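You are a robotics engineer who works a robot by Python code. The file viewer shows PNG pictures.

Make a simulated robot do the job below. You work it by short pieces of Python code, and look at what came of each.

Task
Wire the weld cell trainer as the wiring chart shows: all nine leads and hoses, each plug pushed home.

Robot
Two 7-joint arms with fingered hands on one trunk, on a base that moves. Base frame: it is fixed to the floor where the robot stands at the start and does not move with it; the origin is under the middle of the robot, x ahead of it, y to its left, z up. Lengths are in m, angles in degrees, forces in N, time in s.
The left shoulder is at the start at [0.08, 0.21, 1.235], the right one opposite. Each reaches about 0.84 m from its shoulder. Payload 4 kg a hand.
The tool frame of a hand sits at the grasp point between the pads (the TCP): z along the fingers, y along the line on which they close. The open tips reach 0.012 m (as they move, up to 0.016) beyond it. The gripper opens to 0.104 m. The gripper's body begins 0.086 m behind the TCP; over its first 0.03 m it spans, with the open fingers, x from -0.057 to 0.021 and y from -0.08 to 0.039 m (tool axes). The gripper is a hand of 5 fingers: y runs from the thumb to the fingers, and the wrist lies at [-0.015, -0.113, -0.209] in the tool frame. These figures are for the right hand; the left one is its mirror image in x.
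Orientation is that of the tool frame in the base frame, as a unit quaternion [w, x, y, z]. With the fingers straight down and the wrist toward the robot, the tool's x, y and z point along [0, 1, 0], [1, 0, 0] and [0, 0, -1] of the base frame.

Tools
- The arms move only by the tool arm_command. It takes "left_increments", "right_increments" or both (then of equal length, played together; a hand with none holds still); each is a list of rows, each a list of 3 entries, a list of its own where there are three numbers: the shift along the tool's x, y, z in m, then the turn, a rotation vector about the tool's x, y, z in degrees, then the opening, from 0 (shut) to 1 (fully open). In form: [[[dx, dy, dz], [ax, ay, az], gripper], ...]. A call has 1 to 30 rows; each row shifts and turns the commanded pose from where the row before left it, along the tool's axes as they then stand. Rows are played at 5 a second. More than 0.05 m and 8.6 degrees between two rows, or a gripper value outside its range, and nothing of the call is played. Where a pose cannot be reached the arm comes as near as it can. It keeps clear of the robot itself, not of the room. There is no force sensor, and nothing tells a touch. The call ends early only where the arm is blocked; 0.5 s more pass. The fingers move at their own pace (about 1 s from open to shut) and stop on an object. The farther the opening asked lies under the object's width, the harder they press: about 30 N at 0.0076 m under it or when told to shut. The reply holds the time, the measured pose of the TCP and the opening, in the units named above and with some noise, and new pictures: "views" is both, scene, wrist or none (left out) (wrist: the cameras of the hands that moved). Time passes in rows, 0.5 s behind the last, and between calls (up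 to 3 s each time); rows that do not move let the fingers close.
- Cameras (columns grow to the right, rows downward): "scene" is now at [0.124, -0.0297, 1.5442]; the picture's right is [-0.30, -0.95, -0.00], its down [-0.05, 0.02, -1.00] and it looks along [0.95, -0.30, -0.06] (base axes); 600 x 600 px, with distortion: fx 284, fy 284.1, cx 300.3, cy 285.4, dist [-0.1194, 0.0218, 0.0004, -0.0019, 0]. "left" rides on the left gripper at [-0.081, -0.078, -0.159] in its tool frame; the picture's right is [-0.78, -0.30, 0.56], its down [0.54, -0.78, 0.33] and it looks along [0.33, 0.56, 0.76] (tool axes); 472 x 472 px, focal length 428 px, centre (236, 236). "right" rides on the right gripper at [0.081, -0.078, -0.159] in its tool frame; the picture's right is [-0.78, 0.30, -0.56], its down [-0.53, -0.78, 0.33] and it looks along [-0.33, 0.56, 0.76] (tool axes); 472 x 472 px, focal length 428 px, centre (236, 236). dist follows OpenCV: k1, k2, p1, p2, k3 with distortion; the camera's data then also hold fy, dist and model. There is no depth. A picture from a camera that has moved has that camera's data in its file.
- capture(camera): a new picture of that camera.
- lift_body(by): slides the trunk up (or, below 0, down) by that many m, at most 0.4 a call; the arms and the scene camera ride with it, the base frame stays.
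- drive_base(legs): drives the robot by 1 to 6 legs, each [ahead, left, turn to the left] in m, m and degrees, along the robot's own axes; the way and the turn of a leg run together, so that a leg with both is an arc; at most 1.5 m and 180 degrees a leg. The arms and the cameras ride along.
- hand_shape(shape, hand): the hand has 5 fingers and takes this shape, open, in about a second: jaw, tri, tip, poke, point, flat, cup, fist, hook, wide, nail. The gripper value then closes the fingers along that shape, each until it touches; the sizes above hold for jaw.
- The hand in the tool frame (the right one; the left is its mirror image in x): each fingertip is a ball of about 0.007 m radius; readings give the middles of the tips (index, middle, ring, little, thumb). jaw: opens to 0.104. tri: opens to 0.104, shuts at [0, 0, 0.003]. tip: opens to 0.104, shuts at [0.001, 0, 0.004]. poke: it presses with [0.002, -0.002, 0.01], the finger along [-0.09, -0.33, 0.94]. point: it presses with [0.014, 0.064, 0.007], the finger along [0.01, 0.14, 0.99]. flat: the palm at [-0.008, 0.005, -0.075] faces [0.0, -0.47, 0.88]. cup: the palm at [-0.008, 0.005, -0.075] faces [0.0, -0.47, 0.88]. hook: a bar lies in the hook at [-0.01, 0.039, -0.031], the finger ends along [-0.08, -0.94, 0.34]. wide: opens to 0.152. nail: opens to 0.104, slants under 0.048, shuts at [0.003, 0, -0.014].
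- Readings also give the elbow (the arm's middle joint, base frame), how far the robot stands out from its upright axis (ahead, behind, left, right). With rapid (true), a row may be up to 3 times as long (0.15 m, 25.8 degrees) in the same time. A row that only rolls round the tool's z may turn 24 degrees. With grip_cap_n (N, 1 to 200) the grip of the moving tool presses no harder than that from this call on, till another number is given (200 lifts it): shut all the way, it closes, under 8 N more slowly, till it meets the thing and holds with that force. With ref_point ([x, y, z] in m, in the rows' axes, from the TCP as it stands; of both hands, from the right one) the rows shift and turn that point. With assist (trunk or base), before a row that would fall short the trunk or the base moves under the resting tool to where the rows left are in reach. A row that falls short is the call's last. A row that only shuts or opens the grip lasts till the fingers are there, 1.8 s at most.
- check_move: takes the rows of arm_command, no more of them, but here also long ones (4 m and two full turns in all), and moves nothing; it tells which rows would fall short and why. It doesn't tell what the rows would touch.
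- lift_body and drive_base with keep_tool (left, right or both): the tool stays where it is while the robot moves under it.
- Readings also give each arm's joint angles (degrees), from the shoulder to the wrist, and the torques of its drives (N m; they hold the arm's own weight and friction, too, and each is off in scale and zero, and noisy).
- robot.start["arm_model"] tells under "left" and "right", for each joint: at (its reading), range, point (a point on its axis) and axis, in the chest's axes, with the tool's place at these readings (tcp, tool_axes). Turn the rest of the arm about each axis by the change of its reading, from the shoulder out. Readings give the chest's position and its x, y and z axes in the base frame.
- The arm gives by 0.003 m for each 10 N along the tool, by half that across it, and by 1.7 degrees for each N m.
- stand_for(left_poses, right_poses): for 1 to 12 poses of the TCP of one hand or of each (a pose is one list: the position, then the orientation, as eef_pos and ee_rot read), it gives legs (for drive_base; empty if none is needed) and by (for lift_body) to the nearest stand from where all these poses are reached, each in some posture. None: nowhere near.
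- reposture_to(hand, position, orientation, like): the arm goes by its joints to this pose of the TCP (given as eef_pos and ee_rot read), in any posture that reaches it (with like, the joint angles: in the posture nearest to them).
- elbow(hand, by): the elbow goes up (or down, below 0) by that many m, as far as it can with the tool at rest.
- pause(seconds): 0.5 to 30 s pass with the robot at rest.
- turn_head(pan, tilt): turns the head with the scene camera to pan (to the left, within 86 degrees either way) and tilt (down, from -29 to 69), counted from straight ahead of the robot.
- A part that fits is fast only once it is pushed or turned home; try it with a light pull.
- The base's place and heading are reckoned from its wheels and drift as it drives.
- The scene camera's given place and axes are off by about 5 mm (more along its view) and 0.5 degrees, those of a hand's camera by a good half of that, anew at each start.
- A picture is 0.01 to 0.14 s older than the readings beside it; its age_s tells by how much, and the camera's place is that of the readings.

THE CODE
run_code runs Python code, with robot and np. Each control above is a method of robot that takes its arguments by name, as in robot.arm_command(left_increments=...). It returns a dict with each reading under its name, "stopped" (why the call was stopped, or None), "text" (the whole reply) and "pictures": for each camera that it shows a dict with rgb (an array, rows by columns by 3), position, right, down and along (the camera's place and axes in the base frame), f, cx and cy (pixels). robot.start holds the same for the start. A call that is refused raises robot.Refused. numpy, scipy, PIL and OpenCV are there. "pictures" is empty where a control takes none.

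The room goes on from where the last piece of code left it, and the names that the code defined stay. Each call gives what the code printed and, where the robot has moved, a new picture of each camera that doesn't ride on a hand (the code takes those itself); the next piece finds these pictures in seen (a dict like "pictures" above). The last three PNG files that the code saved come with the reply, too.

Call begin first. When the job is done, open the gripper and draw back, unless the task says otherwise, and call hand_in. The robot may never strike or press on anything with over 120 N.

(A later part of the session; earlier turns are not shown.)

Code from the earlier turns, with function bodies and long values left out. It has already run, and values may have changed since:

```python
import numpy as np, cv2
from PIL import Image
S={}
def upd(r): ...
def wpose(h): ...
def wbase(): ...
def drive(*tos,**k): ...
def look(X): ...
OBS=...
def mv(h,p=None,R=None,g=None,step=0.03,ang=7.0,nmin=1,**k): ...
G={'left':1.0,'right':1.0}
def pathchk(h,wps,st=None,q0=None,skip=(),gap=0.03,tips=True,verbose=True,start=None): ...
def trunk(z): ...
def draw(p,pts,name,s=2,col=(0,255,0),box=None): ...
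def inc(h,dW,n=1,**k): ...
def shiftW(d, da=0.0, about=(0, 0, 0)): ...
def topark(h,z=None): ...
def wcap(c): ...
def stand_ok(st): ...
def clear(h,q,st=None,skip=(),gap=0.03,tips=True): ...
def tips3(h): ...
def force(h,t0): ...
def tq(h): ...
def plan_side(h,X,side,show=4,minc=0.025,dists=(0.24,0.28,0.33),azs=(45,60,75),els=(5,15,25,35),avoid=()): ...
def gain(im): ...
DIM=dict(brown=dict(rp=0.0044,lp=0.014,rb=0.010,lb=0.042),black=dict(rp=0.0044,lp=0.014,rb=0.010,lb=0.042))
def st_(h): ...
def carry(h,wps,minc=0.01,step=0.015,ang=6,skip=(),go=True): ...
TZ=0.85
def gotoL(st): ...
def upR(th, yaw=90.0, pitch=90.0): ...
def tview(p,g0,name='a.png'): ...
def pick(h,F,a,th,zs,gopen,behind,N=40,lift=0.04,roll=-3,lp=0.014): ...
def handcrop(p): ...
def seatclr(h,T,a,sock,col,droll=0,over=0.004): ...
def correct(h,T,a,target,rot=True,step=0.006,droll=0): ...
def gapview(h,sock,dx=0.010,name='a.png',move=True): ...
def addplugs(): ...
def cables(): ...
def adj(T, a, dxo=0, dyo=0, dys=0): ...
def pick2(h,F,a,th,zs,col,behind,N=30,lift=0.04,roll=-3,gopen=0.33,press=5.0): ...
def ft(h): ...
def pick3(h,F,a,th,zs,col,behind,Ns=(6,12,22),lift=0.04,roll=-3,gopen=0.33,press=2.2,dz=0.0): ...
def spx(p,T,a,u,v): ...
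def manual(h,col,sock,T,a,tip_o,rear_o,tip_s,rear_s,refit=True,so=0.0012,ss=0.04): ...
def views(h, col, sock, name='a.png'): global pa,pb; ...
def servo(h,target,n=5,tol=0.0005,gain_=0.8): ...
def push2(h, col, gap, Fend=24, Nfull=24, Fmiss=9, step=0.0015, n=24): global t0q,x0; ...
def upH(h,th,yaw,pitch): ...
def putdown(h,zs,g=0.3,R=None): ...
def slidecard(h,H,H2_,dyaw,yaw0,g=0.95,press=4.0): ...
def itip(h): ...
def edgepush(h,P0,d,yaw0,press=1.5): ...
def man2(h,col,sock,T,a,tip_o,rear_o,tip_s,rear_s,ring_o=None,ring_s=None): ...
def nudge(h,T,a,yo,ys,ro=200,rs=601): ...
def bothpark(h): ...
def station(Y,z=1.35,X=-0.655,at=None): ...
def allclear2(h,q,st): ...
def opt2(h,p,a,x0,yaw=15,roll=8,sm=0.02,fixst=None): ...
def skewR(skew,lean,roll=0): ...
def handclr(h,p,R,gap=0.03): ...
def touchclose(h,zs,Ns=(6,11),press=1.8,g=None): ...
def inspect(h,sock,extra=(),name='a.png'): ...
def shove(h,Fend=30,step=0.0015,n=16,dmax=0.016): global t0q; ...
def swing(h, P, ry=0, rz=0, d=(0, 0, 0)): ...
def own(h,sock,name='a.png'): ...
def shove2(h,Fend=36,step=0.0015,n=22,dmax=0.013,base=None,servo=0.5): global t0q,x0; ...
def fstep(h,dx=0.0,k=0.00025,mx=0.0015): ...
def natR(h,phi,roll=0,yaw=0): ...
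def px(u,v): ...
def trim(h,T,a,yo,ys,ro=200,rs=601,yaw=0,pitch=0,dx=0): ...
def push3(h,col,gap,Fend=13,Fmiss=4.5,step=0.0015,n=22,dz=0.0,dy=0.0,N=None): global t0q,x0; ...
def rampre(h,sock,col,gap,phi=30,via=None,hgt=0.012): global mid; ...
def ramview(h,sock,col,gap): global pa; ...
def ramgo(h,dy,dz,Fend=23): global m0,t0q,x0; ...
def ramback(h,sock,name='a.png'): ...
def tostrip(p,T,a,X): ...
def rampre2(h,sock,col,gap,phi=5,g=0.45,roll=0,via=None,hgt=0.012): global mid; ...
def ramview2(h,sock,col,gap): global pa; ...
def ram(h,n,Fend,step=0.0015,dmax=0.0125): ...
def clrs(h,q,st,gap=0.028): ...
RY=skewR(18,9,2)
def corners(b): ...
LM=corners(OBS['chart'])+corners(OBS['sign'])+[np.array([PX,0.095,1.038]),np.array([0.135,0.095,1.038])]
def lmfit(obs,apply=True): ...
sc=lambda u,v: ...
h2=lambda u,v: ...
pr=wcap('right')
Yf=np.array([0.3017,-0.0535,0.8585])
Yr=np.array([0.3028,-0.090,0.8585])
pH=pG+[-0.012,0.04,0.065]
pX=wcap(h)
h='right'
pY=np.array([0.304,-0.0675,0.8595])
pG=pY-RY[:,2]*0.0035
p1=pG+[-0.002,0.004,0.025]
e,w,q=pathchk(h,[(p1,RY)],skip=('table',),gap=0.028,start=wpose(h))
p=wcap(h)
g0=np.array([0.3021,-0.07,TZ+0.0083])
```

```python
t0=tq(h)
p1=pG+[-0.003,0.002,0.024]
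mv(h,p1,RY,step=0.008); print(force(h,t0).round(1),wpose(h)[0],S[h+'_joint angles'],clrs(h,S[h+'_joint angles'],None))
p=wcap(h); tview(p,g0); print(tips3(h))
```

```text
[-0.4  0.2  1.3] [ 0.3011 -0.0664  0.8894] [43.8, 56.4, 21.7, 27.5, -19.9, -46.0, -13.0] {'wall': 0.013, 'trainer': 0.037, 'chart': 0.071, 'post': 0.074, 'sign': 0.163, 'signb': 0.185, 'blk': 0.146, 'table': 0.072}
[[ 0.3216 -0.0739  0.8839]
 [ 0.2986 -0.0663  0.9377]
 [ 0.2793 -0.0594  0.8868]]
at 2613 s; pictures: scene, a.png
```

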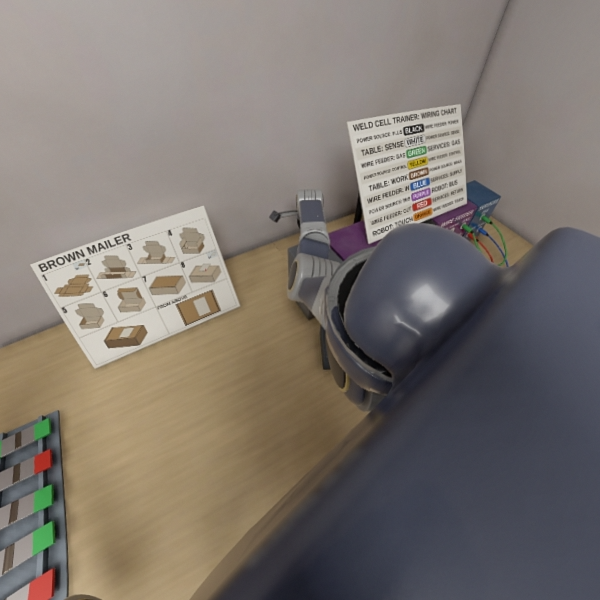

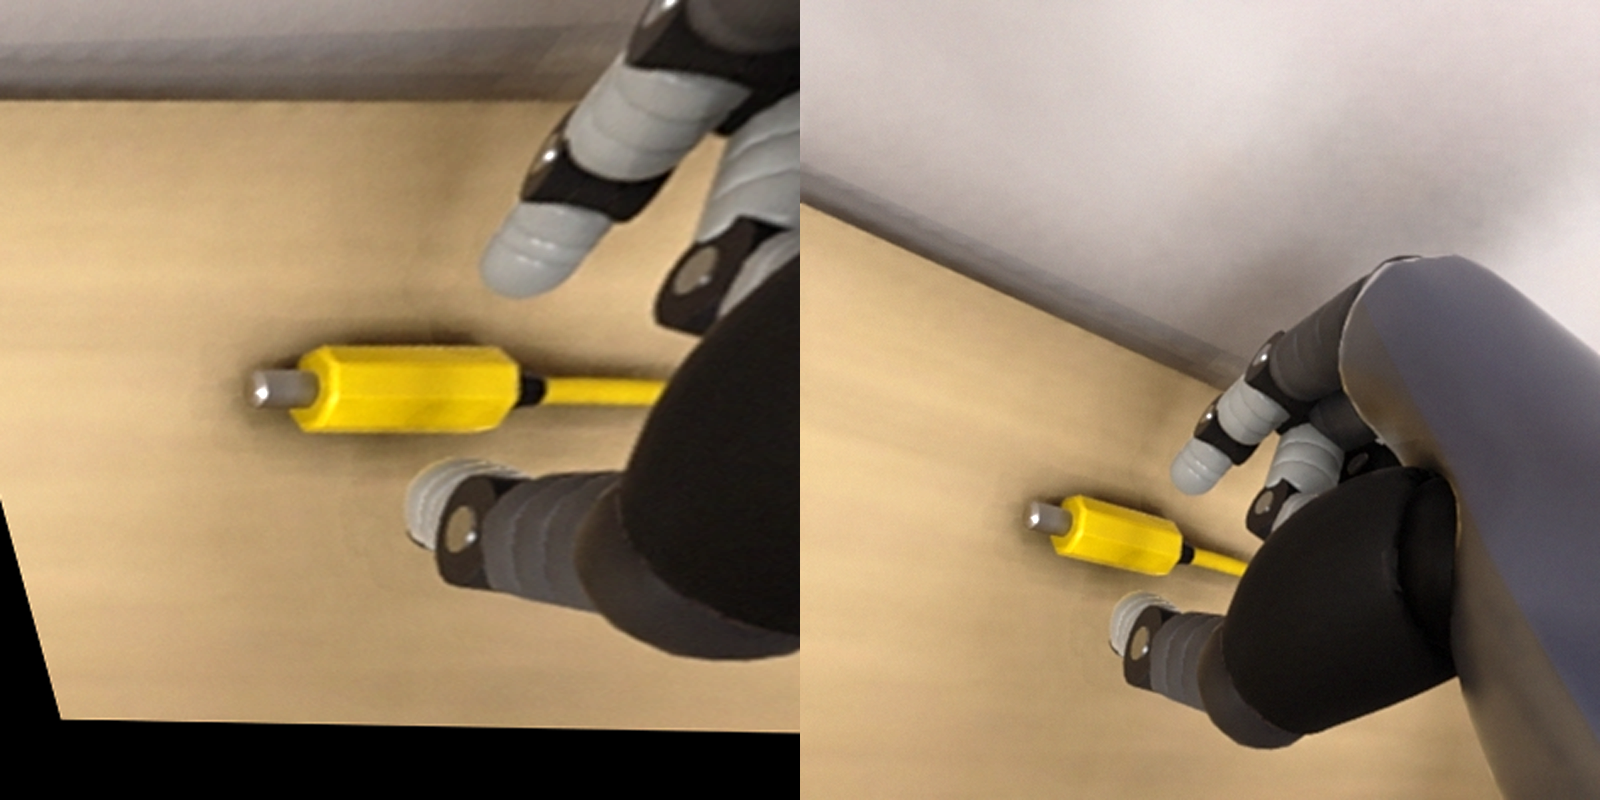

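```python
t0=tq(h)
G[h]=0.24
tp=tips3(h); mid=(tp[0]+tp[2])/2
inc(h,[0.3040-mid[0],-0.0690-mid[1],-0.012],3); print(force(h,t0).round(1),tips3(h)[[0,2]])
tp=tips3(h); mid=(tp[0]+tp[2])/2
inc(h,[0.3040-mid[0],-0.0690-mid[1],0.8640-tp[[0,2],2].min()],3); print(force(h,t0).round(1),tips3(h)[[0,2]],clrs(h,S[h+'_joint angles'],None),S[h+'_joint angles'])
p=wcap(h); tview(p,g0)
```

```text
[ 0.8 -0.1 -1.1] [[ 0.3218 -0.0738  0.8725]
 [ 0.2854 -0.0624  0.8754]]
[-0.2 -0.2  0.3] [[ 0.3219 -0.0746  0.8627]
 [ 0.2856 -0.0632  0.8657]] {'wall': 0.008, 'trainer': 0.025, 'chart': 0.077, 'post': 0.072, 'sign': 0.166, 'signb': 0.179, 'blk': 0.156, 'table': 0.051} [45.7, 58.9, 20.8, 18.5, -21.5, -40.1, -10.7]
at 2615 s; pictures: scene, a.png
```

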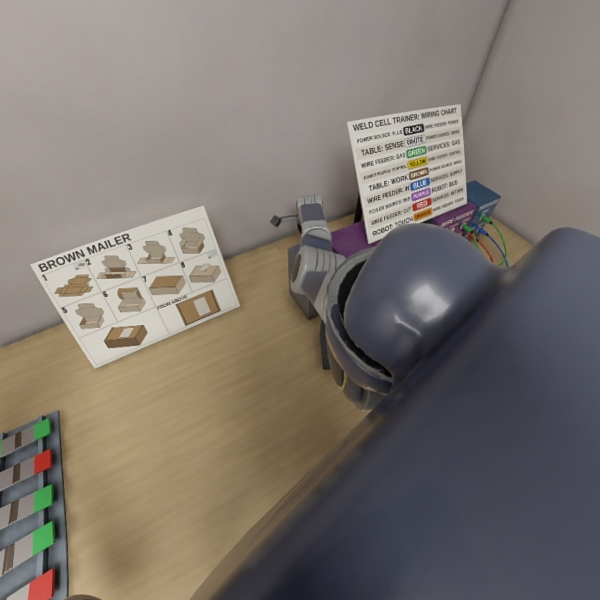

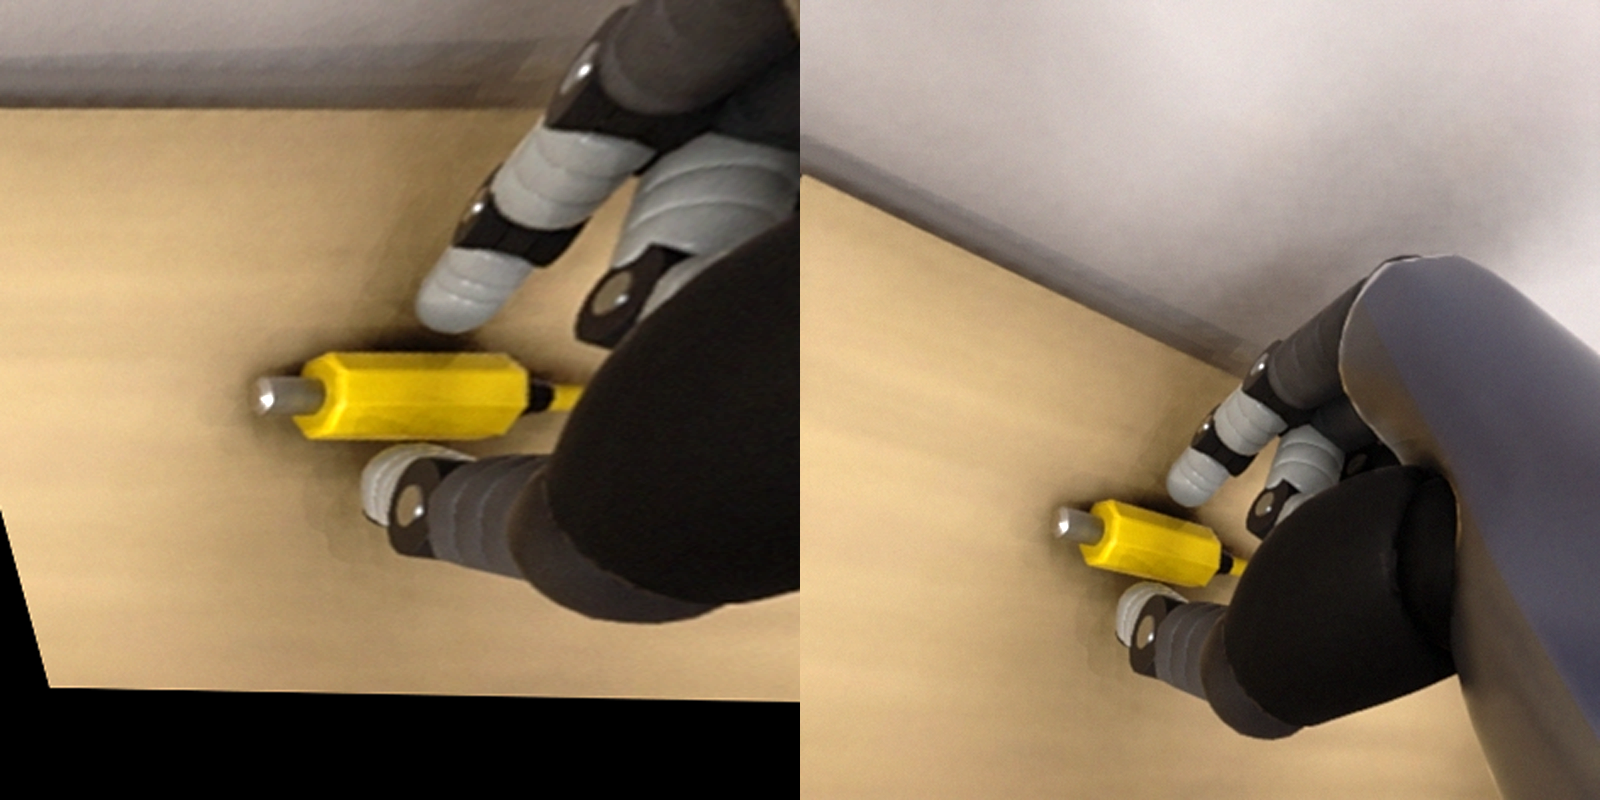

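```python
inc(h,[-0.0007,0.002,-0.001])
touchclose(h,TZ,Ns=(6,11))
print(clrs(h,S[h+'_joint angles'],None),S[h+'_joint angles'])
p=wcap(h); tview(p,g0)
```

```text
[0.8607 0.8637]|-1.2 [0.8602 0.8631]|-1.1 [0.8589 0.8619]|-0.4 [0.86   0.8629]|-0.9 [0.8585 0.8604]|-1.6 [0.8577 0.8608]|-3.1
6 0.0121 [[-0.3, 12.4, 4.2], [-7.6, -3.0, -56.0], [-0.2, -13.0, 2.8]] [0.8582 0.9191 0.8602] [-1.1 -0.1 -3. ]
11 0.0108 [[1.7, 13.4, 3.8], [-7.7, -1.9, -58.3], [1.4, -12.4, 2.7]] [0.8592 0.9224 0.861 ] [-0.8  1.  -3.5]
{'wall': 0.01, 'trainer': 0.02, 'chart': 0.081, 'post': 0.075, 'sign': 0.162, 'signb': 0.174, 'blk': 0.154, 'table': 0.046} [45.6, 58.5, 20.6, 18.0, -21.7, -39.0, -10.1]
at 2622 s; pictures: scene, a.png
```

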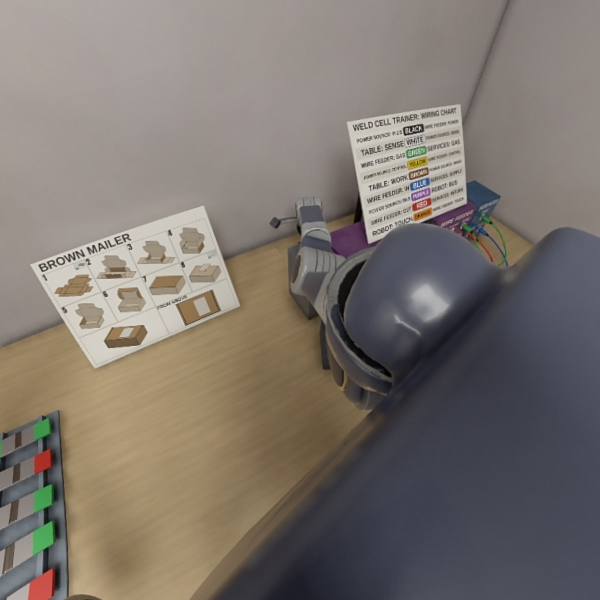

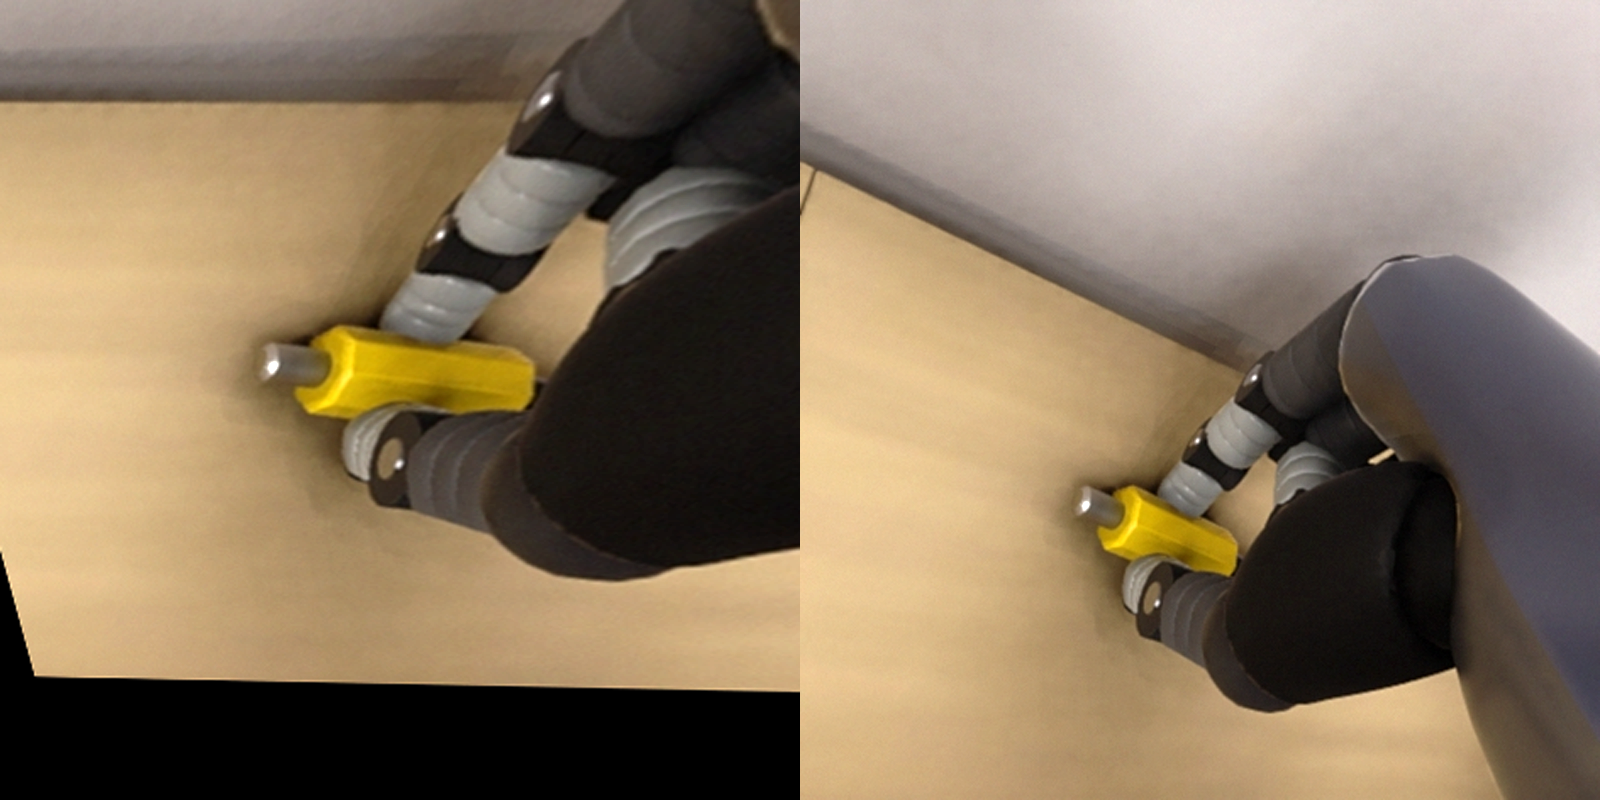

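```python
t0=tq(h)
p0,R0=wpose(h)
carry(h,[(p0+[-0.002,0.003,0.02],R0),(p0+[-0.012,0.05,0.06],R0)],skip=('table',),step=0.006,minc=0.003)
print(force(h,t0).round(1),ft(h),S[h+'_grip_width'])
p=wcap(h); Image.fromarray(gain(cv2.resize(p['rgb'],(800,800),interpolation=cv2.INTER_CUBIC))).save('a.png')
print({k:v for k,v in OBS.items()})
```

```text
path right err 0.0001 clear (0.006, 'wall', 6) margin 17 q [ 36.  51.  21.  44. -20. -56. -10.]
end err [-1.6 -0.1 -0.8] 0.4 width 0.0107 [36.1, 50.0, 21.1, 45.7, -19.5, -57.3, -10.3]
[ 1.2 -1.1  2.6] [[0.8, 12.9, 4.9], [-8.6, -3.4, -58.3], [-0.1, -12.3, 3.0]] 0.0107
{'table': (array([-0.03,  0.05,  0.83]), array([0.39, 0.9 , 0.02]), array([[1., 0., 0.],
       [0., 1., 0.],
       [0., 0., 1.]])), 'wall': (array([0.463, 0.   , 1.   ]), array([0.1, 3. , 2. ]), array([[1., 0., 0.],
       [0., 1., 0.],
       [0., 0., 1.]])), 'rwall': (array([ 0.  , -0.97,  1.  ]), array([3. , 0.1, 2. ]), array([[1., 0., 0.],
       [0., 1., 0.],
       [0., 0., 1.]])), 'trainer': (array([ 0.076, -0.303,  0.944]), array([0.059, 0.398, 0.094]), array([[1., 0., 0.],
       [0., 1., 0.],
       [0., 0., 1.]])), 'chart': (array([ 0.128, -0.311,  1.166]), array([0.003, 0.214, 0.153]), array([[ 0.8453,  0.    ,  0.5344],
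       [ 0.    ,  1.    ,  0.    ],
       [-0.5344,  0.    ,  0.8453]])), 'post': (array([ 0.16, -0.31,  1.05]), array([0.012, 0.17 , 0.2  ]), array([[1., 0., 0.],
       [0., 1., 0.],
       [0., 0., 1.]])), 'sign': (array([0.232, 0.465, 0.978]), array([0.004, 0.217, 0.152]), array([[ 0.866,  0.   ,  0.5  ],
       [ 0.   ,  1.   ,  0.   ],
       [-0.5  ,  0.   ,  0.866]])), 'blk': (array([-0.108,  0.06 ,  0.887]), array([0.053, 0.06 , 0.037]), array([[ 0.887 ,  0.4617,  0.    ],
       [-0.4617,  0.887 ,  0.    ],
       [ 0.    ,  0.    ,  1.    ]])), 'card': (array([-0.53 , -0.23 ,  0.852]), array([0.115, 0.18 , 0.003]), array([[1., 0., 0.],
       [0., 1., 0.],
       [0., 0., 1.]])), 'screen': (array([0.05, 1.9 , 1.  ]), array([0.03, 0.85, 1.  ]), array([[1., 0., 0.],
       [0., 1., 0.],
       [0., 0., 1.]])), 'signb': (array([0.27 , 0.465, 0.9  ]), array([0.075, 0.217, 0.05 ]), array([[1., 0., 0.],
       [0., 1., 0.],
       [0., 0., 1.]])), 'label': (array([-0.135,  0.074,  0.923]), array([0.058, 0.04 , 0.002]), array([[ 0.887 ,  0.4617,  0.    ],
       [-0.4617,  0.887 ,  0.    ],
       [ 0.    ,  0.    ,  1.    ]])), 'pl_T_WORK': (array([-0.013 ,  0.047 ,  0.8998]), array([0.03, 0.01, 0.01]), array([[1., 0., 0.],
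       [0., 1., 0.],
       [0., 0., 1.]])), 'pl_F_POWER': (array([-0.013 , -0.388 ,  0.8998]), array([0.03, 0.01, 0.01]), array([[1., 0., 0.],
       [0., 1., 0.],
       [0., 0., 1.]])), 'pl_P_MINUS': (array([-0.013 , -0.0686,  0.8998]), array([0.03, 0.01, 0.01]), array([[1., 0., 0.],
       [0., 1., 0.],
       [0., 0., 1.]])), 'pl_P_PLUS': (array([-0.013 , -0.1489,  0.8998]), array([0.03, 0.01, 0.01]), array([[1., 0., 0.],
       [0., 1., 0.],
       [0., 0., 1.]])), 'pl_T_SENSE': (array([-0.013,  0.047,  0.968]), array([0.03, 0.01, 0.01]), array([[1., 0., 0.],
       [0., 1., 0.],
       [0., 0., 1.]])), 'pl_P_SENSE': (array([-0.013 , -0.0465,  0.968 ]), array([0.03, 0.01, 0.01]), array([[1., 0., 0.],
       [0., 1., 0.],
       [0., 0., 1.]])), 'pl_P_BUS': (array([-0.013 , -0.1711,  0.968 ]), array([0.03, 0.01, 0.01]), array([[1., 0., 0.],
       [0., 1., 0.],
       [0., 0., 1.]])), 'pl_R_BUS': (array([-0.013 , -0.2486,  0.968 ]), array([0.03, 0.01, 0.01]), array([[1., 0., 0.],
       [0., 1., 0.],
       [0., 0., 1.]])), 'pl_S_SUPPLY': (array([-0.013 , -0.6583,  0.8998]), array([0.03, 0.01, 0.01]), array([[1., 0., 0.],
       [0., 1., 0.],
       [0., 0., 1.]])), 'pl_F_IN': (array([-0.013 , -0.4502,  0.8998]), array([0.03, 0.01, 0.01]), array([[1., 0., 0.],
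       [0., 1., 0.],
       [0., 0., 1.]])), 'levers': (array([-0.14,  0.86,  0.89]), array([0.23, 0.1 , 0.04]), array([[1., 0., 0.],
       [0., 1., 0.],
       [0., 0., 1.]])), 'pl_S_RETURN': (array([-0.013 , -0.5924,  0.8998]), array([0.03, 0.01, 0.01]), array([[1., 0., 0.],
       [0., 1., 0.],
       [0., 0., 1.]])), 'pl_F_OUT': (array([-0.013 , -0.5123,  0.8998]), array([0.03, 0.01, 0.01]), array([[1., 0., 0.],
       [0., 1., 0.],
       [0., 0., 1.]])), 'pl_F_TOUCH': (array([-0.013, -0.388,  0.968]), array([0.03, 0.01, 0.01]), array([[1., 0., 0.],
       [0., 1., 0.],
       [0., 0., 1.]])), 'pl_R_TOUCH': (array([-0.013 , -0.3108,  0.968 ]), array([0.03, 0.01, 0.01]), array([[1., 0., 0.],
       [0., 1., 0.],
       [0., 0., 1.]])), 'pl_S_GAS': (array([-0.013 , -0.6254,  0.968 ]), array([0.03, 0.01, 0.01]), array([[1., 0., 0.],
       [0., 1., 0.],
       [0., 0., 1.]])), 'pl_F_GAS': (array([-0.013 , -0.5123,  0.968 ]), array([0.03, 0.01, 0.01]), array([[1., 0., 0.],
       [0., 1., 0.],
       [0., 0., 1.]]))}
at 2626 s; pictures: scene, a.png
```

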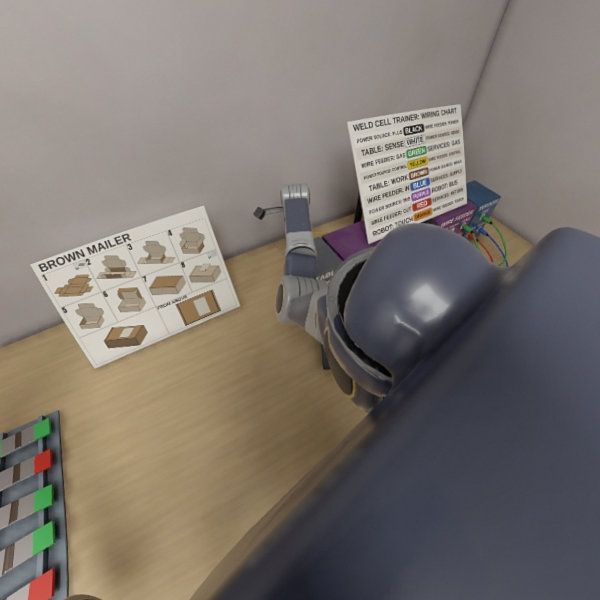

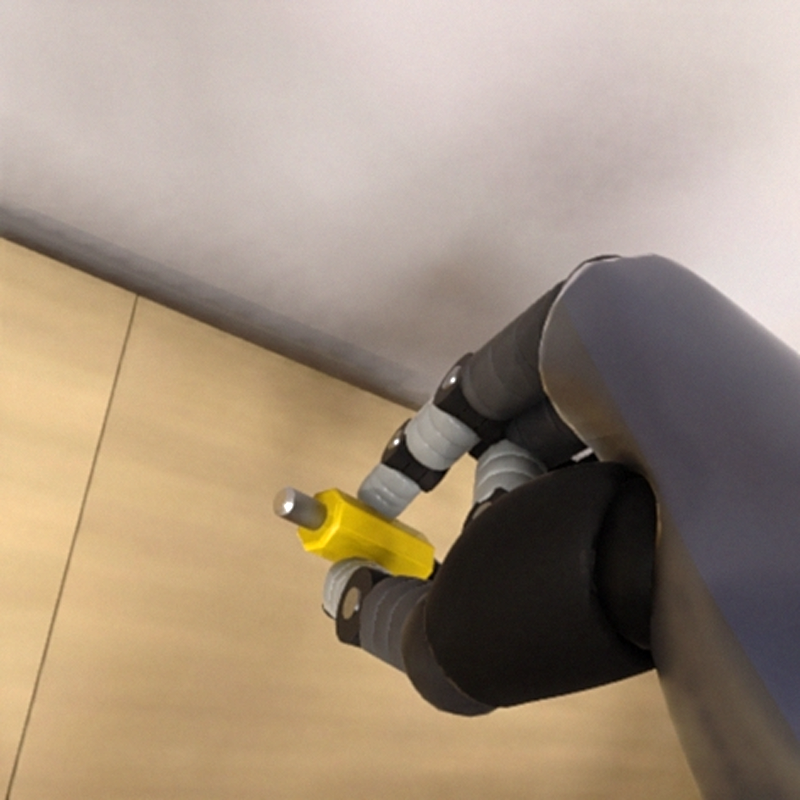

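```python
p0,R0=wpose(h)
def Ryp(yaw,pitch,th=-9): return upH(h,th,yaw,pitch)
for wps in [
 [([0.27,0.06,0.96],Ryp(72,0)),([0.24,0.13,1.0],Ryp(65,10)),([0.21,0.16,1.1],Ryp(50,30)),([0.20,0.17,1.25],Ryp(40,50)),([0.20,0.17,1.40],Ryp(35,65))],
 [([0.27,0.06,0.96],Ryp(72,0)),([0.25,0.13,1.0],Ryp(70,10)),([0.23,0.16,1.1],Ryp(60,30)),([0.23,0.17,1.25],Ryp(50,50)),([0.23,0.17,1.40],Ryp(45,65))]]:
    for i in range(1,len(wps)+1):
        e,w,q=pathchk(h,wps[:i],skip=('table',),start=wpose(h)); print('   ',clrs(h,q,None))
```

```text
path right err 0.0 clear (0.023, 'wall', 6) margin 47 q [ 25.  42.  20.  65. -21. -68.  -4.]
    {'wall': 0.042, 'trainer': 0.065, 'chart': 0.158, 'post': 0.179, 'sign': 0.066, 'signb': 0.147, 'blk': 0.11, 'table': 0.141}
path right err 0.0 clear (0.023, 'wall', 6) margin 35 q [ 16.  38.  23.  81. -20. -80.   8.]
    {'wall': 0.075, 'trainer': 0.069, 'chart': 0.198, 'post': 0.216, 'sign': 0.096, 'signb': 0.111, 'blk': 0.112, 'table': 0.152}
path right err 0.0 clear (0.023, 'wall', 6) margin 22 q [ 11.  41.  28. 100. -18. -93.  25.]
    {'wall': 0.117, 'trainer': 0.096, 'chart': 0.178, 'post': 0.217, 'sign': 0.102, 'signb': 0.157, 'blk': 0.133, 'table': 0.161}
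path right err 0.0 clear (0.023, 'wall', 6) margin 10 q [   9.   58.   29.  109.  -21. -105.   35.]
    {'wall': 0.135, 'trainer': 0.163, 'chart': 0.184, 'post': 0.224, 'sign': 0.179, 'signb': 0.251, 'blk': 0.205, 'table': 0.224}
path right err 0.0 clear (0.023, 'wall', 6) margin 6 q [  11.   79.   25.  103.  -26. -109.   43.]
    {'wall': 0.137, 'trainer': 0.216, 'chart': 0.221, 'post': 0.274, 'sign': 0.273, 'signb': 0.29, 'blk': 0.298, 'table': 0.326}
path right err 0.0 clear (0.023, 'wall', 6) margin 47 q [ 25.  42.  20.  65. -21. -68.  -4.]
    {'wall': 0.042, 'trainer': 0.065, 'chart': 0.158, 'post': 0.179, 'sign': 0.066, 'signb': 0.147, 'blk': 0.11, 'table': 0.141}
path right err 0.0 clear (0.023, 'wall', 6) margin 36 q [ 18.  40.  22.  79. -16. -79.   3.]
    {'wall': 0.065, 'trainer': 0.075, 'chart': 0.196, 'post': 0.221, 'sign': 0.095, 'signb': 0.113, 'blk': 0.113, 'table': 0.156}
path right err 0.0 clear (0.023, 'wall', 6) margin 23 q [ 14.  44.  29.  94. -11. -92.  14.]
    {'wall': 0.094, 'trainer': 0.11, 'chart': 0.178, 'post': 0.216, 'sign': 0.091, 'signb': 0.158, 'blk': 0.138, 'table': 0.172}
path right err 0.0 clear (0.023, 'wall', 6) margin 12 q [  14.   61.   31.  100.  -12. -103.   27.]
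    {'wall': 0.102, 'trainer': 0.153, 'chart': 0.17, 'post': 0.216, 'sign': 0.166, 'signb': 0.249, 'blk': 0.213, 'table': 0.239}
path right err 0.0 clear (0.023, 'wall', 6) margin 8 q [  15.   81.   30.   95.  -15. -107.   38.]
    {'wall': 0.105, 'trainer': 0.212, 'chart': 0.205, 'post': 0.265, 'sign': 0.273, 'signb': 0.295, 'blk': 0.301, 'table': 0.336}
at 2626 s; pictures: none, as the robot has not moved
```

```python
t0=tq(h)
carry(h,[([0.27,0.06,0.96],Ryp(72,0)),([0.25,0.13,1.0],Ryp(70,10)),([0.235,0.16,1.1],Ryp(60,30))],skip=('table',),step=0.008,ang=3)
print(ft(h))
p=wcap(h); Image.fromarray(gain(cv2.resize(p['rgb'],(800,800),interpolation=cv2.INTER_CUBIC))).save('a.png')
```

```text
path right err 0.0 clear (0.023, 'wall', 6) margin 23 q [ 15.  45.  29.  93. -11. -92.  15.]
end err [ 1.3  0.4 -0.3] 0.4 width 0.0108 [13.6, 45.3, 29.8, 93.0, -11.7, -91.6, 14.3]
[[0.8, 12.9, 4.9], [-8.6, -3.4, -58.3], [0.6, -12.6, 2.7]]
at 2634 s; pictures: scene, a.png
```

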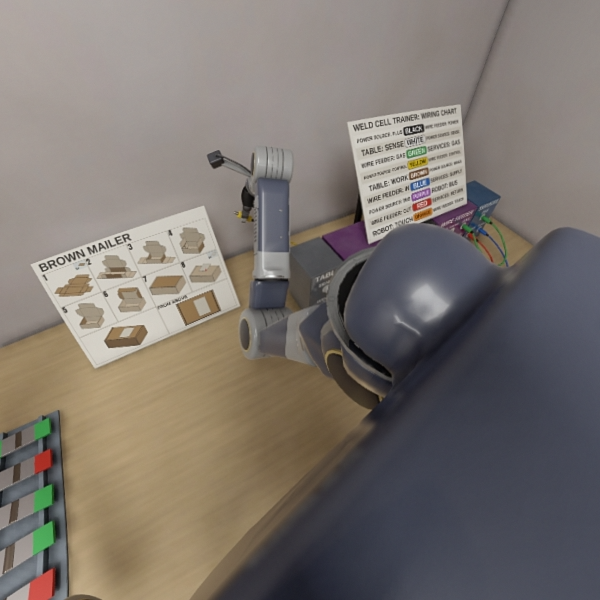

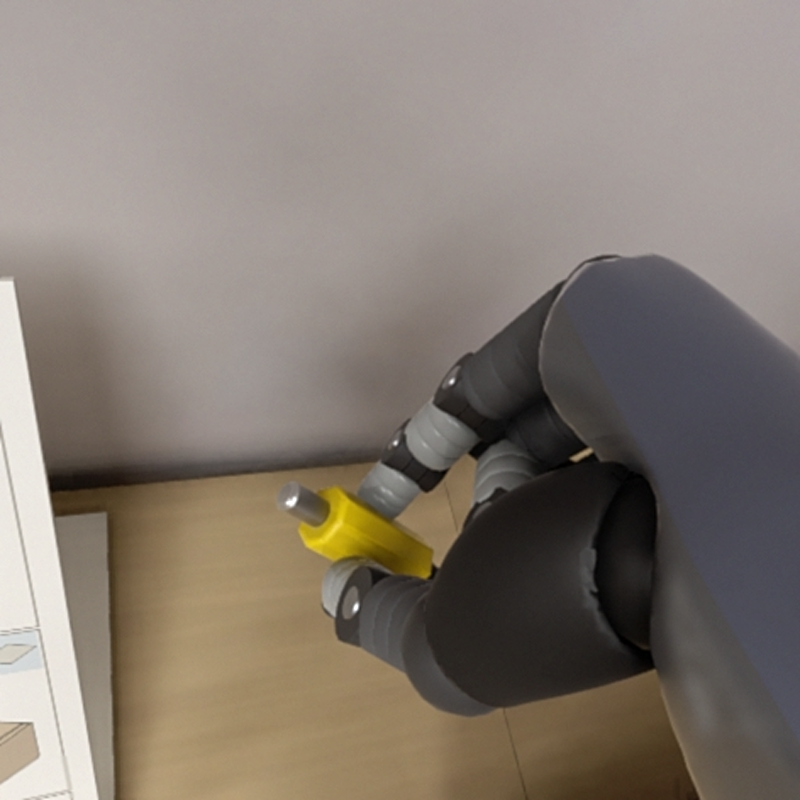

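```python
carry(h,[([0.23,0.17,1.22],Ryp(52,48))],skip=('table',),step=0.008,ang=3)
print(ft(h))
upd(robot.lift_body(by=0.06)); upd(robot.lift_body(by=0.06)); print(S['chest position'],wpose(h)[0],ft(h))
p=wcap(h); Image.fromarray(gain(cv2.resize(p['rgb'],(800,800),interpolation=cv2.INTER_CUBIC))).save('a.png')
```

```text
path right err 0.0 clear (0.088, 'wall', 3) margin 15 q [  13.   57.   33.  100.  -10. -100.   24.]
end err [-1.6 -0.9 -2. ] 0.3 width 0.0108 [12.7, 56.7, 33.3, 101.1, -9.7, -100.7, 24.4]
[[0.8, 12.9, 4.9], [-8.6, -3.4, -58.3], [0.6, -12.6, 2.7]]
[1.292, -0.6847, 1.4252] [0.2284 0.1707 1.3403] [[0.8, 12.9, 4.9], [-8.6, -3.4, -58.3], [0.6, -12.6, 2.7]]
at 2642 s; pictures: scene, a.png
```

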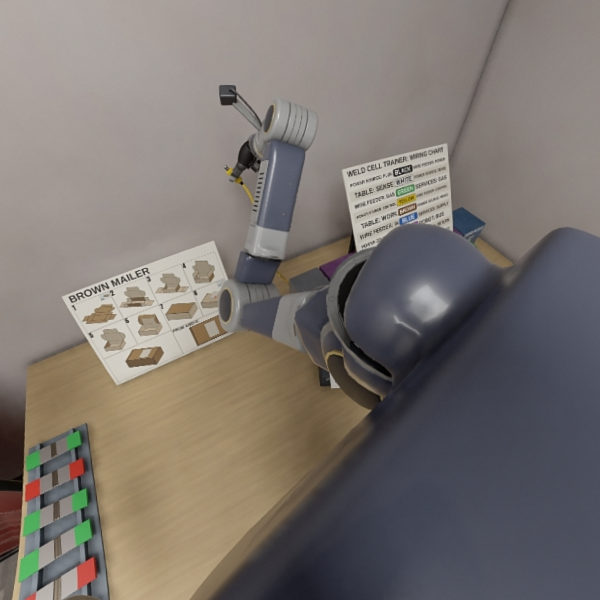

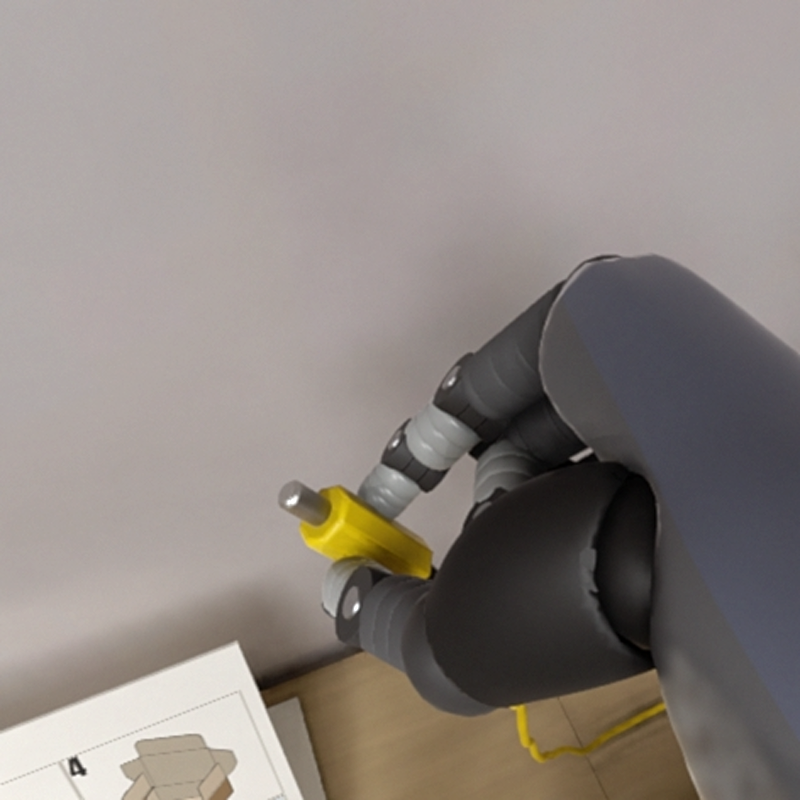

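```python
carry(h,[([0.225,0.17,1.48],Ryp(48,68))],skip=('table',),step=0.008,ang=3)
print(ft(h),S['chest position'])
p=wcap(h); Image.fromarray(gain(cv2.resize(p['rgb'],(800,800),interpolation=cv2.INTER_CUBIC))).save('a.png')
```

```text
path right err 0.0 clear (0.103, 'wall', 3) margin 10 q [  13.   74.   36.  101.   -9. -105.   34.]
end err [ 0.3 -2.1  0.1] 0.5 width 0.0108 [13.7, 74.3, 35.5, 101.0, -8.9, -105.6, 34.0]
[[0.8, 12.9, 4.9], [-8.6, -3.4, -58.3], [0.6, -12.6, 2.7]] [1.2922, -0.6845, 1.4252]
at 2650 s; pictures: scene, a.png
```

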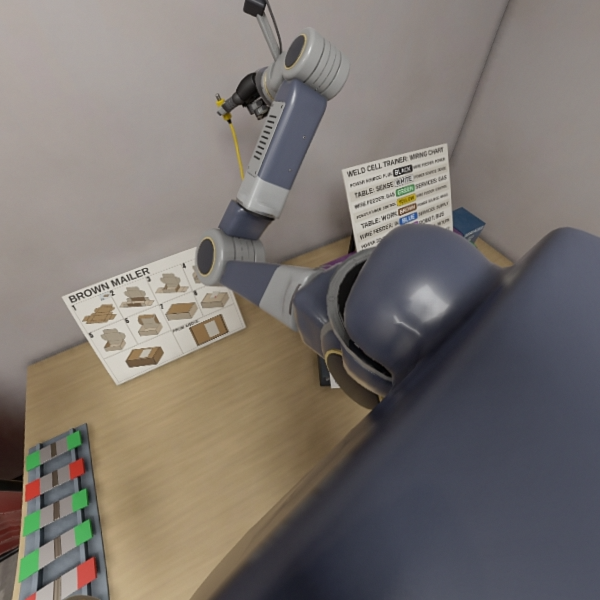

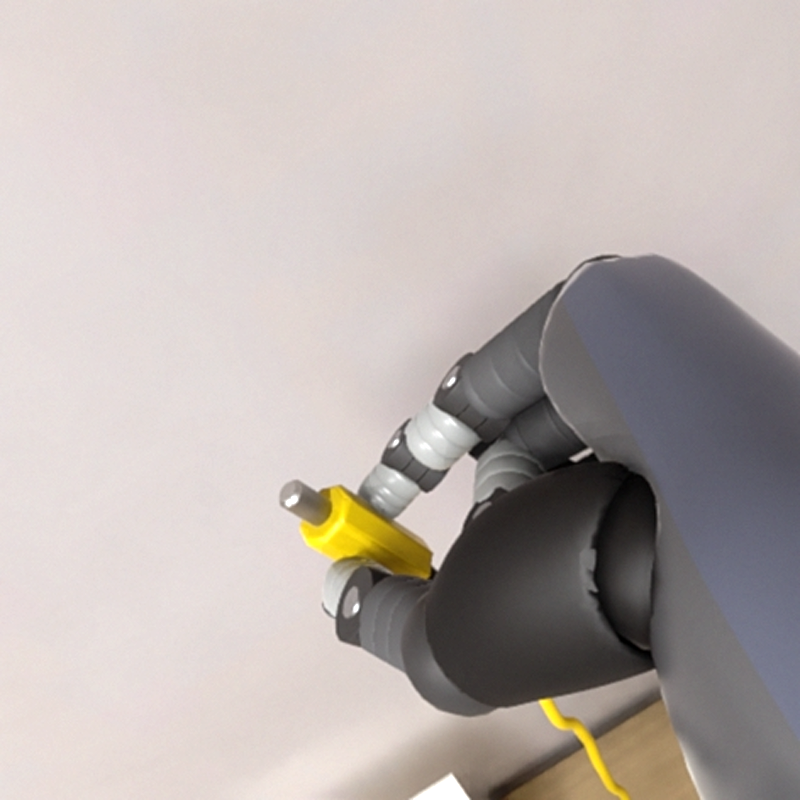

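```python
print(wpose('left'),S['left_joint angles'])
p=wcap('left'); Image.fromarray(gain(cv2.resize(p['rgb'],(800,800),interpolation=cv2.INTER_CUBIC))).save('a.png')
print(p['position'],p['along'])
```

```text
(array([-0.0772,  0.8401,  1.1852]), array([[-0.5788,  0.811 ,  0.0849],
       [ 0.8155,  0.5757,  0.0602],
       [-0.0001,  0.104 , -0.9946]])) [10.2, 29.6, 0.0, 105.7, 0.1, -92.3, 0.0]
[-0.106   0.7181  1.3408] [ 0.3179  0.6393 -0.7002]
at 2650 s; pictures: a.png
```

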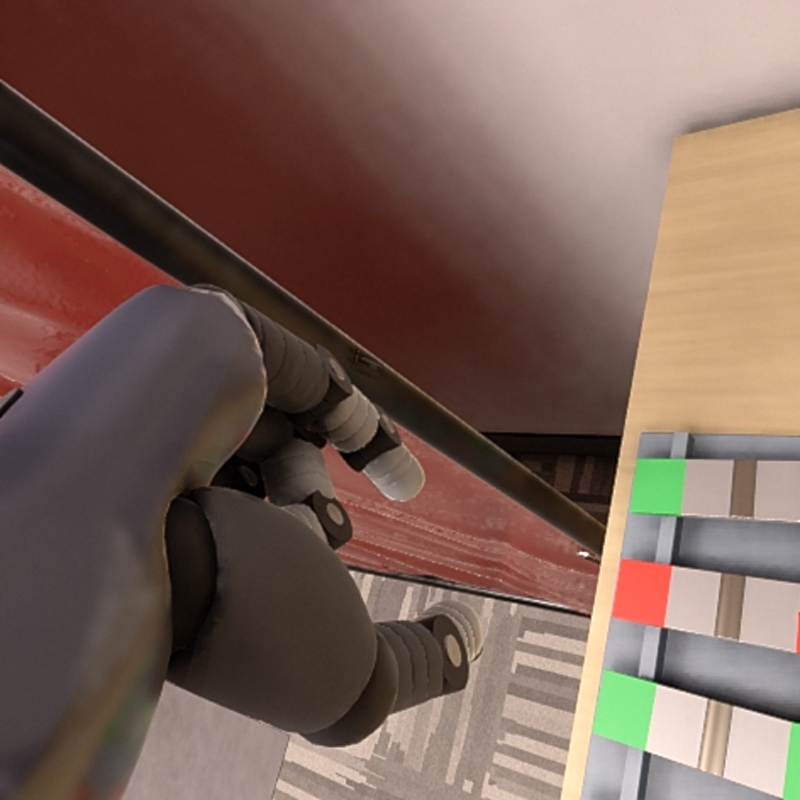

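```python
sv=plan_side('left',[0.25,0.12,0.93],1,dists=(0.5,0.6,0.7),azs=(30,40,50),els=(25,35,45),minc=0.05)
```

```text
7.03 (0.5, 50, 25, -40) [-25.  22.  -7.  52.  78. -41. -15.] (0.121, 'table', 10)
7.04 (0.5, 50, 25, -20) [-23.  27.  -8.  48.  78. -44. -35.] (0.108, 'signb', 12)
7.06 (0.5, 50, 25, -60) [-28.  17.  -8.  58.  75. -37.   8.] (0.111, 'table', 12)
7.06 (0.5, 50, 25, 0) [-22.  32. -10.  45.  78. -47. -52.] (0.102, 'signb', 1)
at 2650 s; pictures: none, as the robot has not moved
```

```python
mv('left',sv[0][4],sv[0][5],g=0.3,step=0.025,ang=6)
p=wcap('left'); Image.fromarray(gain(cv2.resize(p['rgb'],(944,944),interpolation=cv2.INTER_CUBIC))).save('a.png'); print(ft(h),S['chest position'])
```

```text
[[0.8, 12.9, 4.9], [-8.6, -3.4, -58.3], [0.6, -12.6, 2.7]] [1.2937, -0.6849, 1.4259]
at 2656 s; pictures: scene, a.png
```

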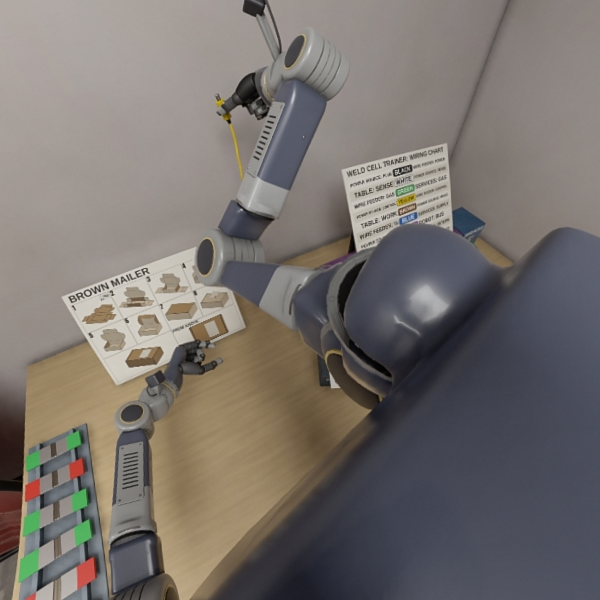

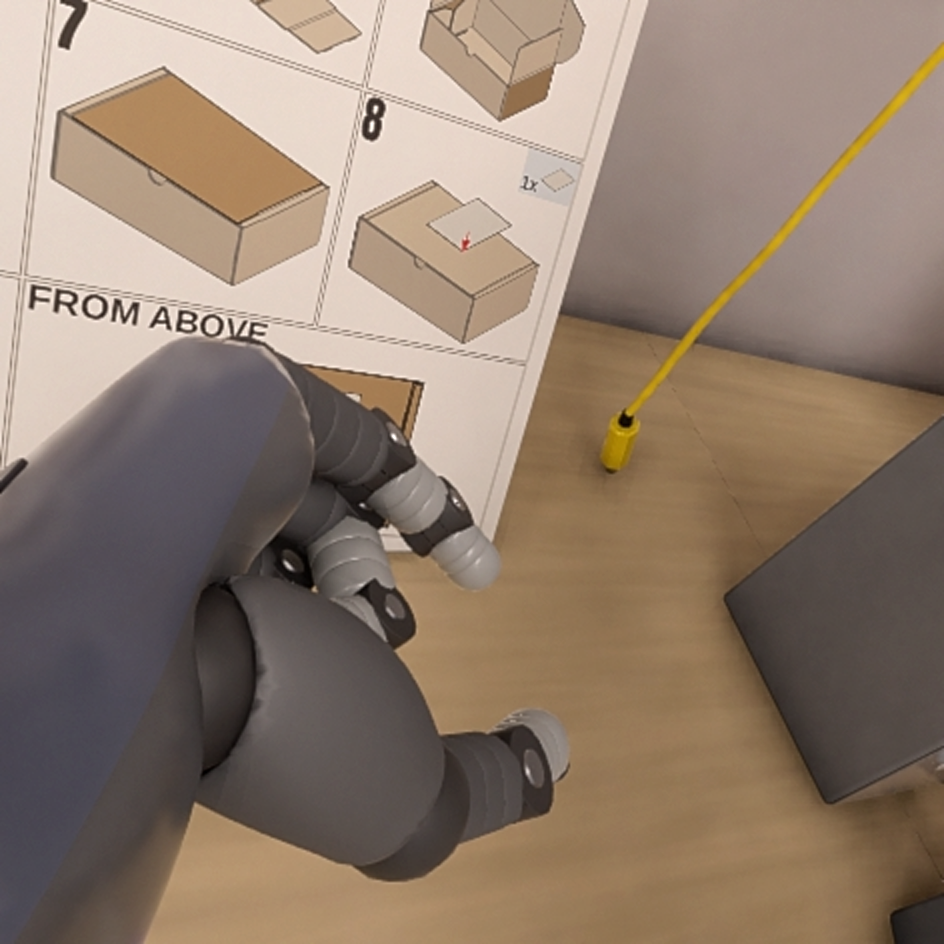

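```python
upd(robot.lift_body(by=0.08)); upd(robot.pause(seconds=3)); print(S['chest position'],wpose(h)[0],ft(h))
p=wcap('left'); Image.fromarray(gain(cv2.resize(p['rgb'],(944,944),interpolation=cv2.INTER_CUBIC))).save('a.png')
```

```text
[1.2942, -0.6845, 1.4648] [0.2252 0.1687 1.5181] [[0.8, 12.9, 4.9], [-8.6, -3.4, -58.3], [0.6, -12.6, 2.7]]
at 2661 s; pictures: scene, a.png
```

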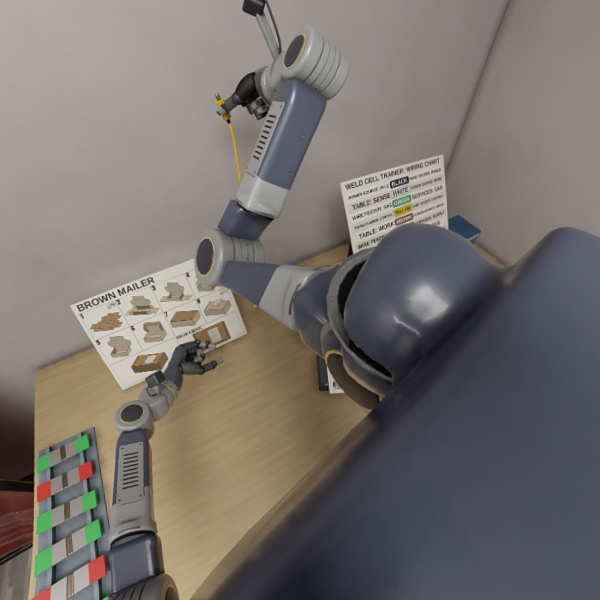

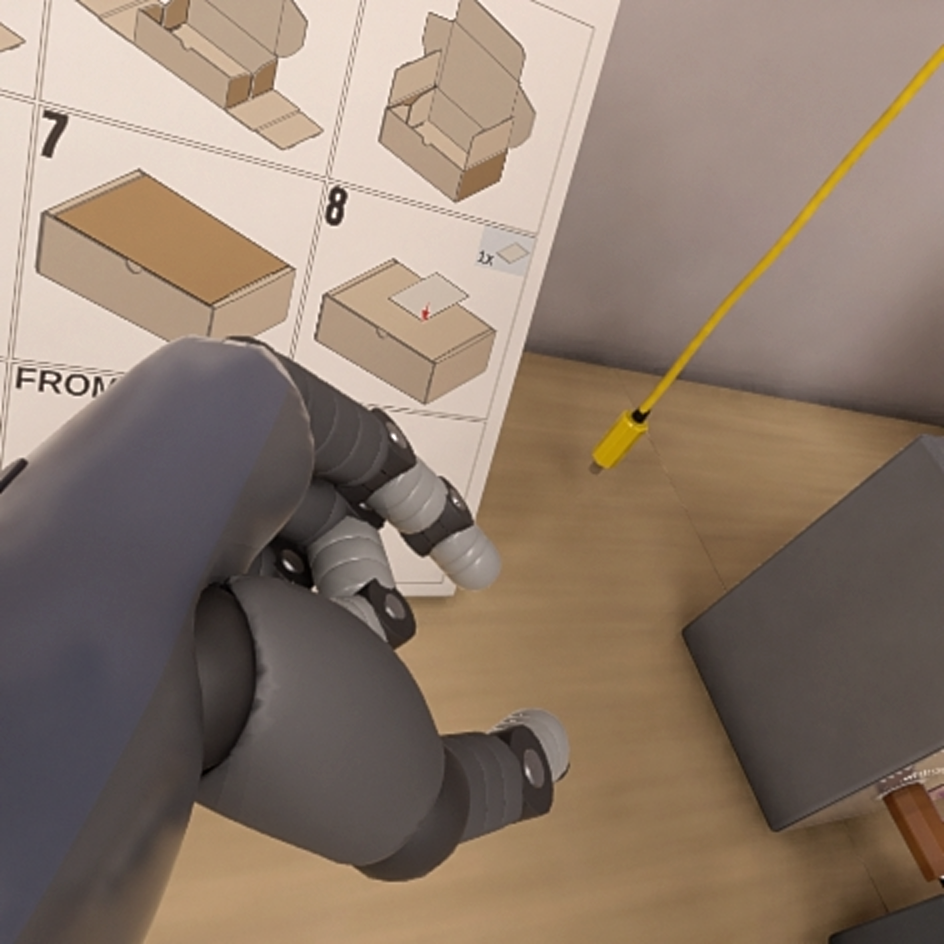

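```python
topark('left')
carry(h,[([0.20,0.185,1.585],Ryp(48,72))],skip=('table',),step=0.008,ang=3)
print(ft(h),wbase())
b=wbase()
p=drive([-0.62,b[1]+0.01,b[2]]); print(wpose(h)[0],ft(h))
```

```text
path left err 0.0 clear (0.149, 'signb', 4) margin 23 q [ 11.  30.  -1. 105.   0. -92.   0.]
path right err 0.0 clear (0.115, 'wall', 0) margin 4 q [  13.   83.   32.  101.  -12. -111.   39.]
end err [ 0.2 -1.2  0.3] 0.1 width 0.0114 [12.9, 83.7, 32.0, 101.3, -12.2, -111.4, 38.7]
[[1.1, 12.8, 4.1], [-8.6, -1.7, -56.6], [0.0, -14.0, 2.9]] [-0.4504  0.3598 25.112 ]
base [-0.6154  0.3699 25.212 ]
[0.0307 0.1955 1.586 ] [[1.1, 12.8, 4.1], [-8.6, -1.7, -56.6], [1.3, -13.2, 3.0]]
at 2672 s; pictures: scene
```

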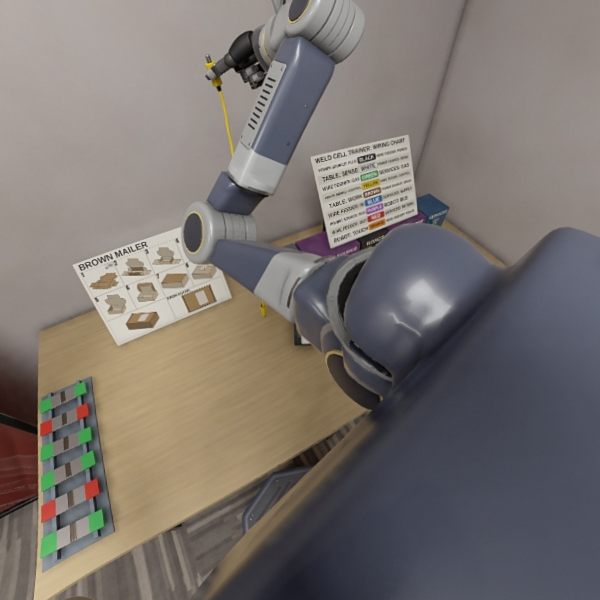

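```python
A=wcap(h)
b=wbase()
p=drive([-0.88,b[1]+0.0,b[2]]); print(wpose(h)[0],ft(h))
B=wcap(h); Image.fromarray(np.hstack([handcrop(A),handcrop(B)])).save('a.png')
```

```text
base [-0.8825  0.3725 25.512 ]
[-0.2335  0.1976  1.5869] [[1.0, 14.0, 4.0], [-8.6, -1.7, -56.6], [1.5, -11.9, 2.3]]
at 2680 s; pictures: scene, a.png
```

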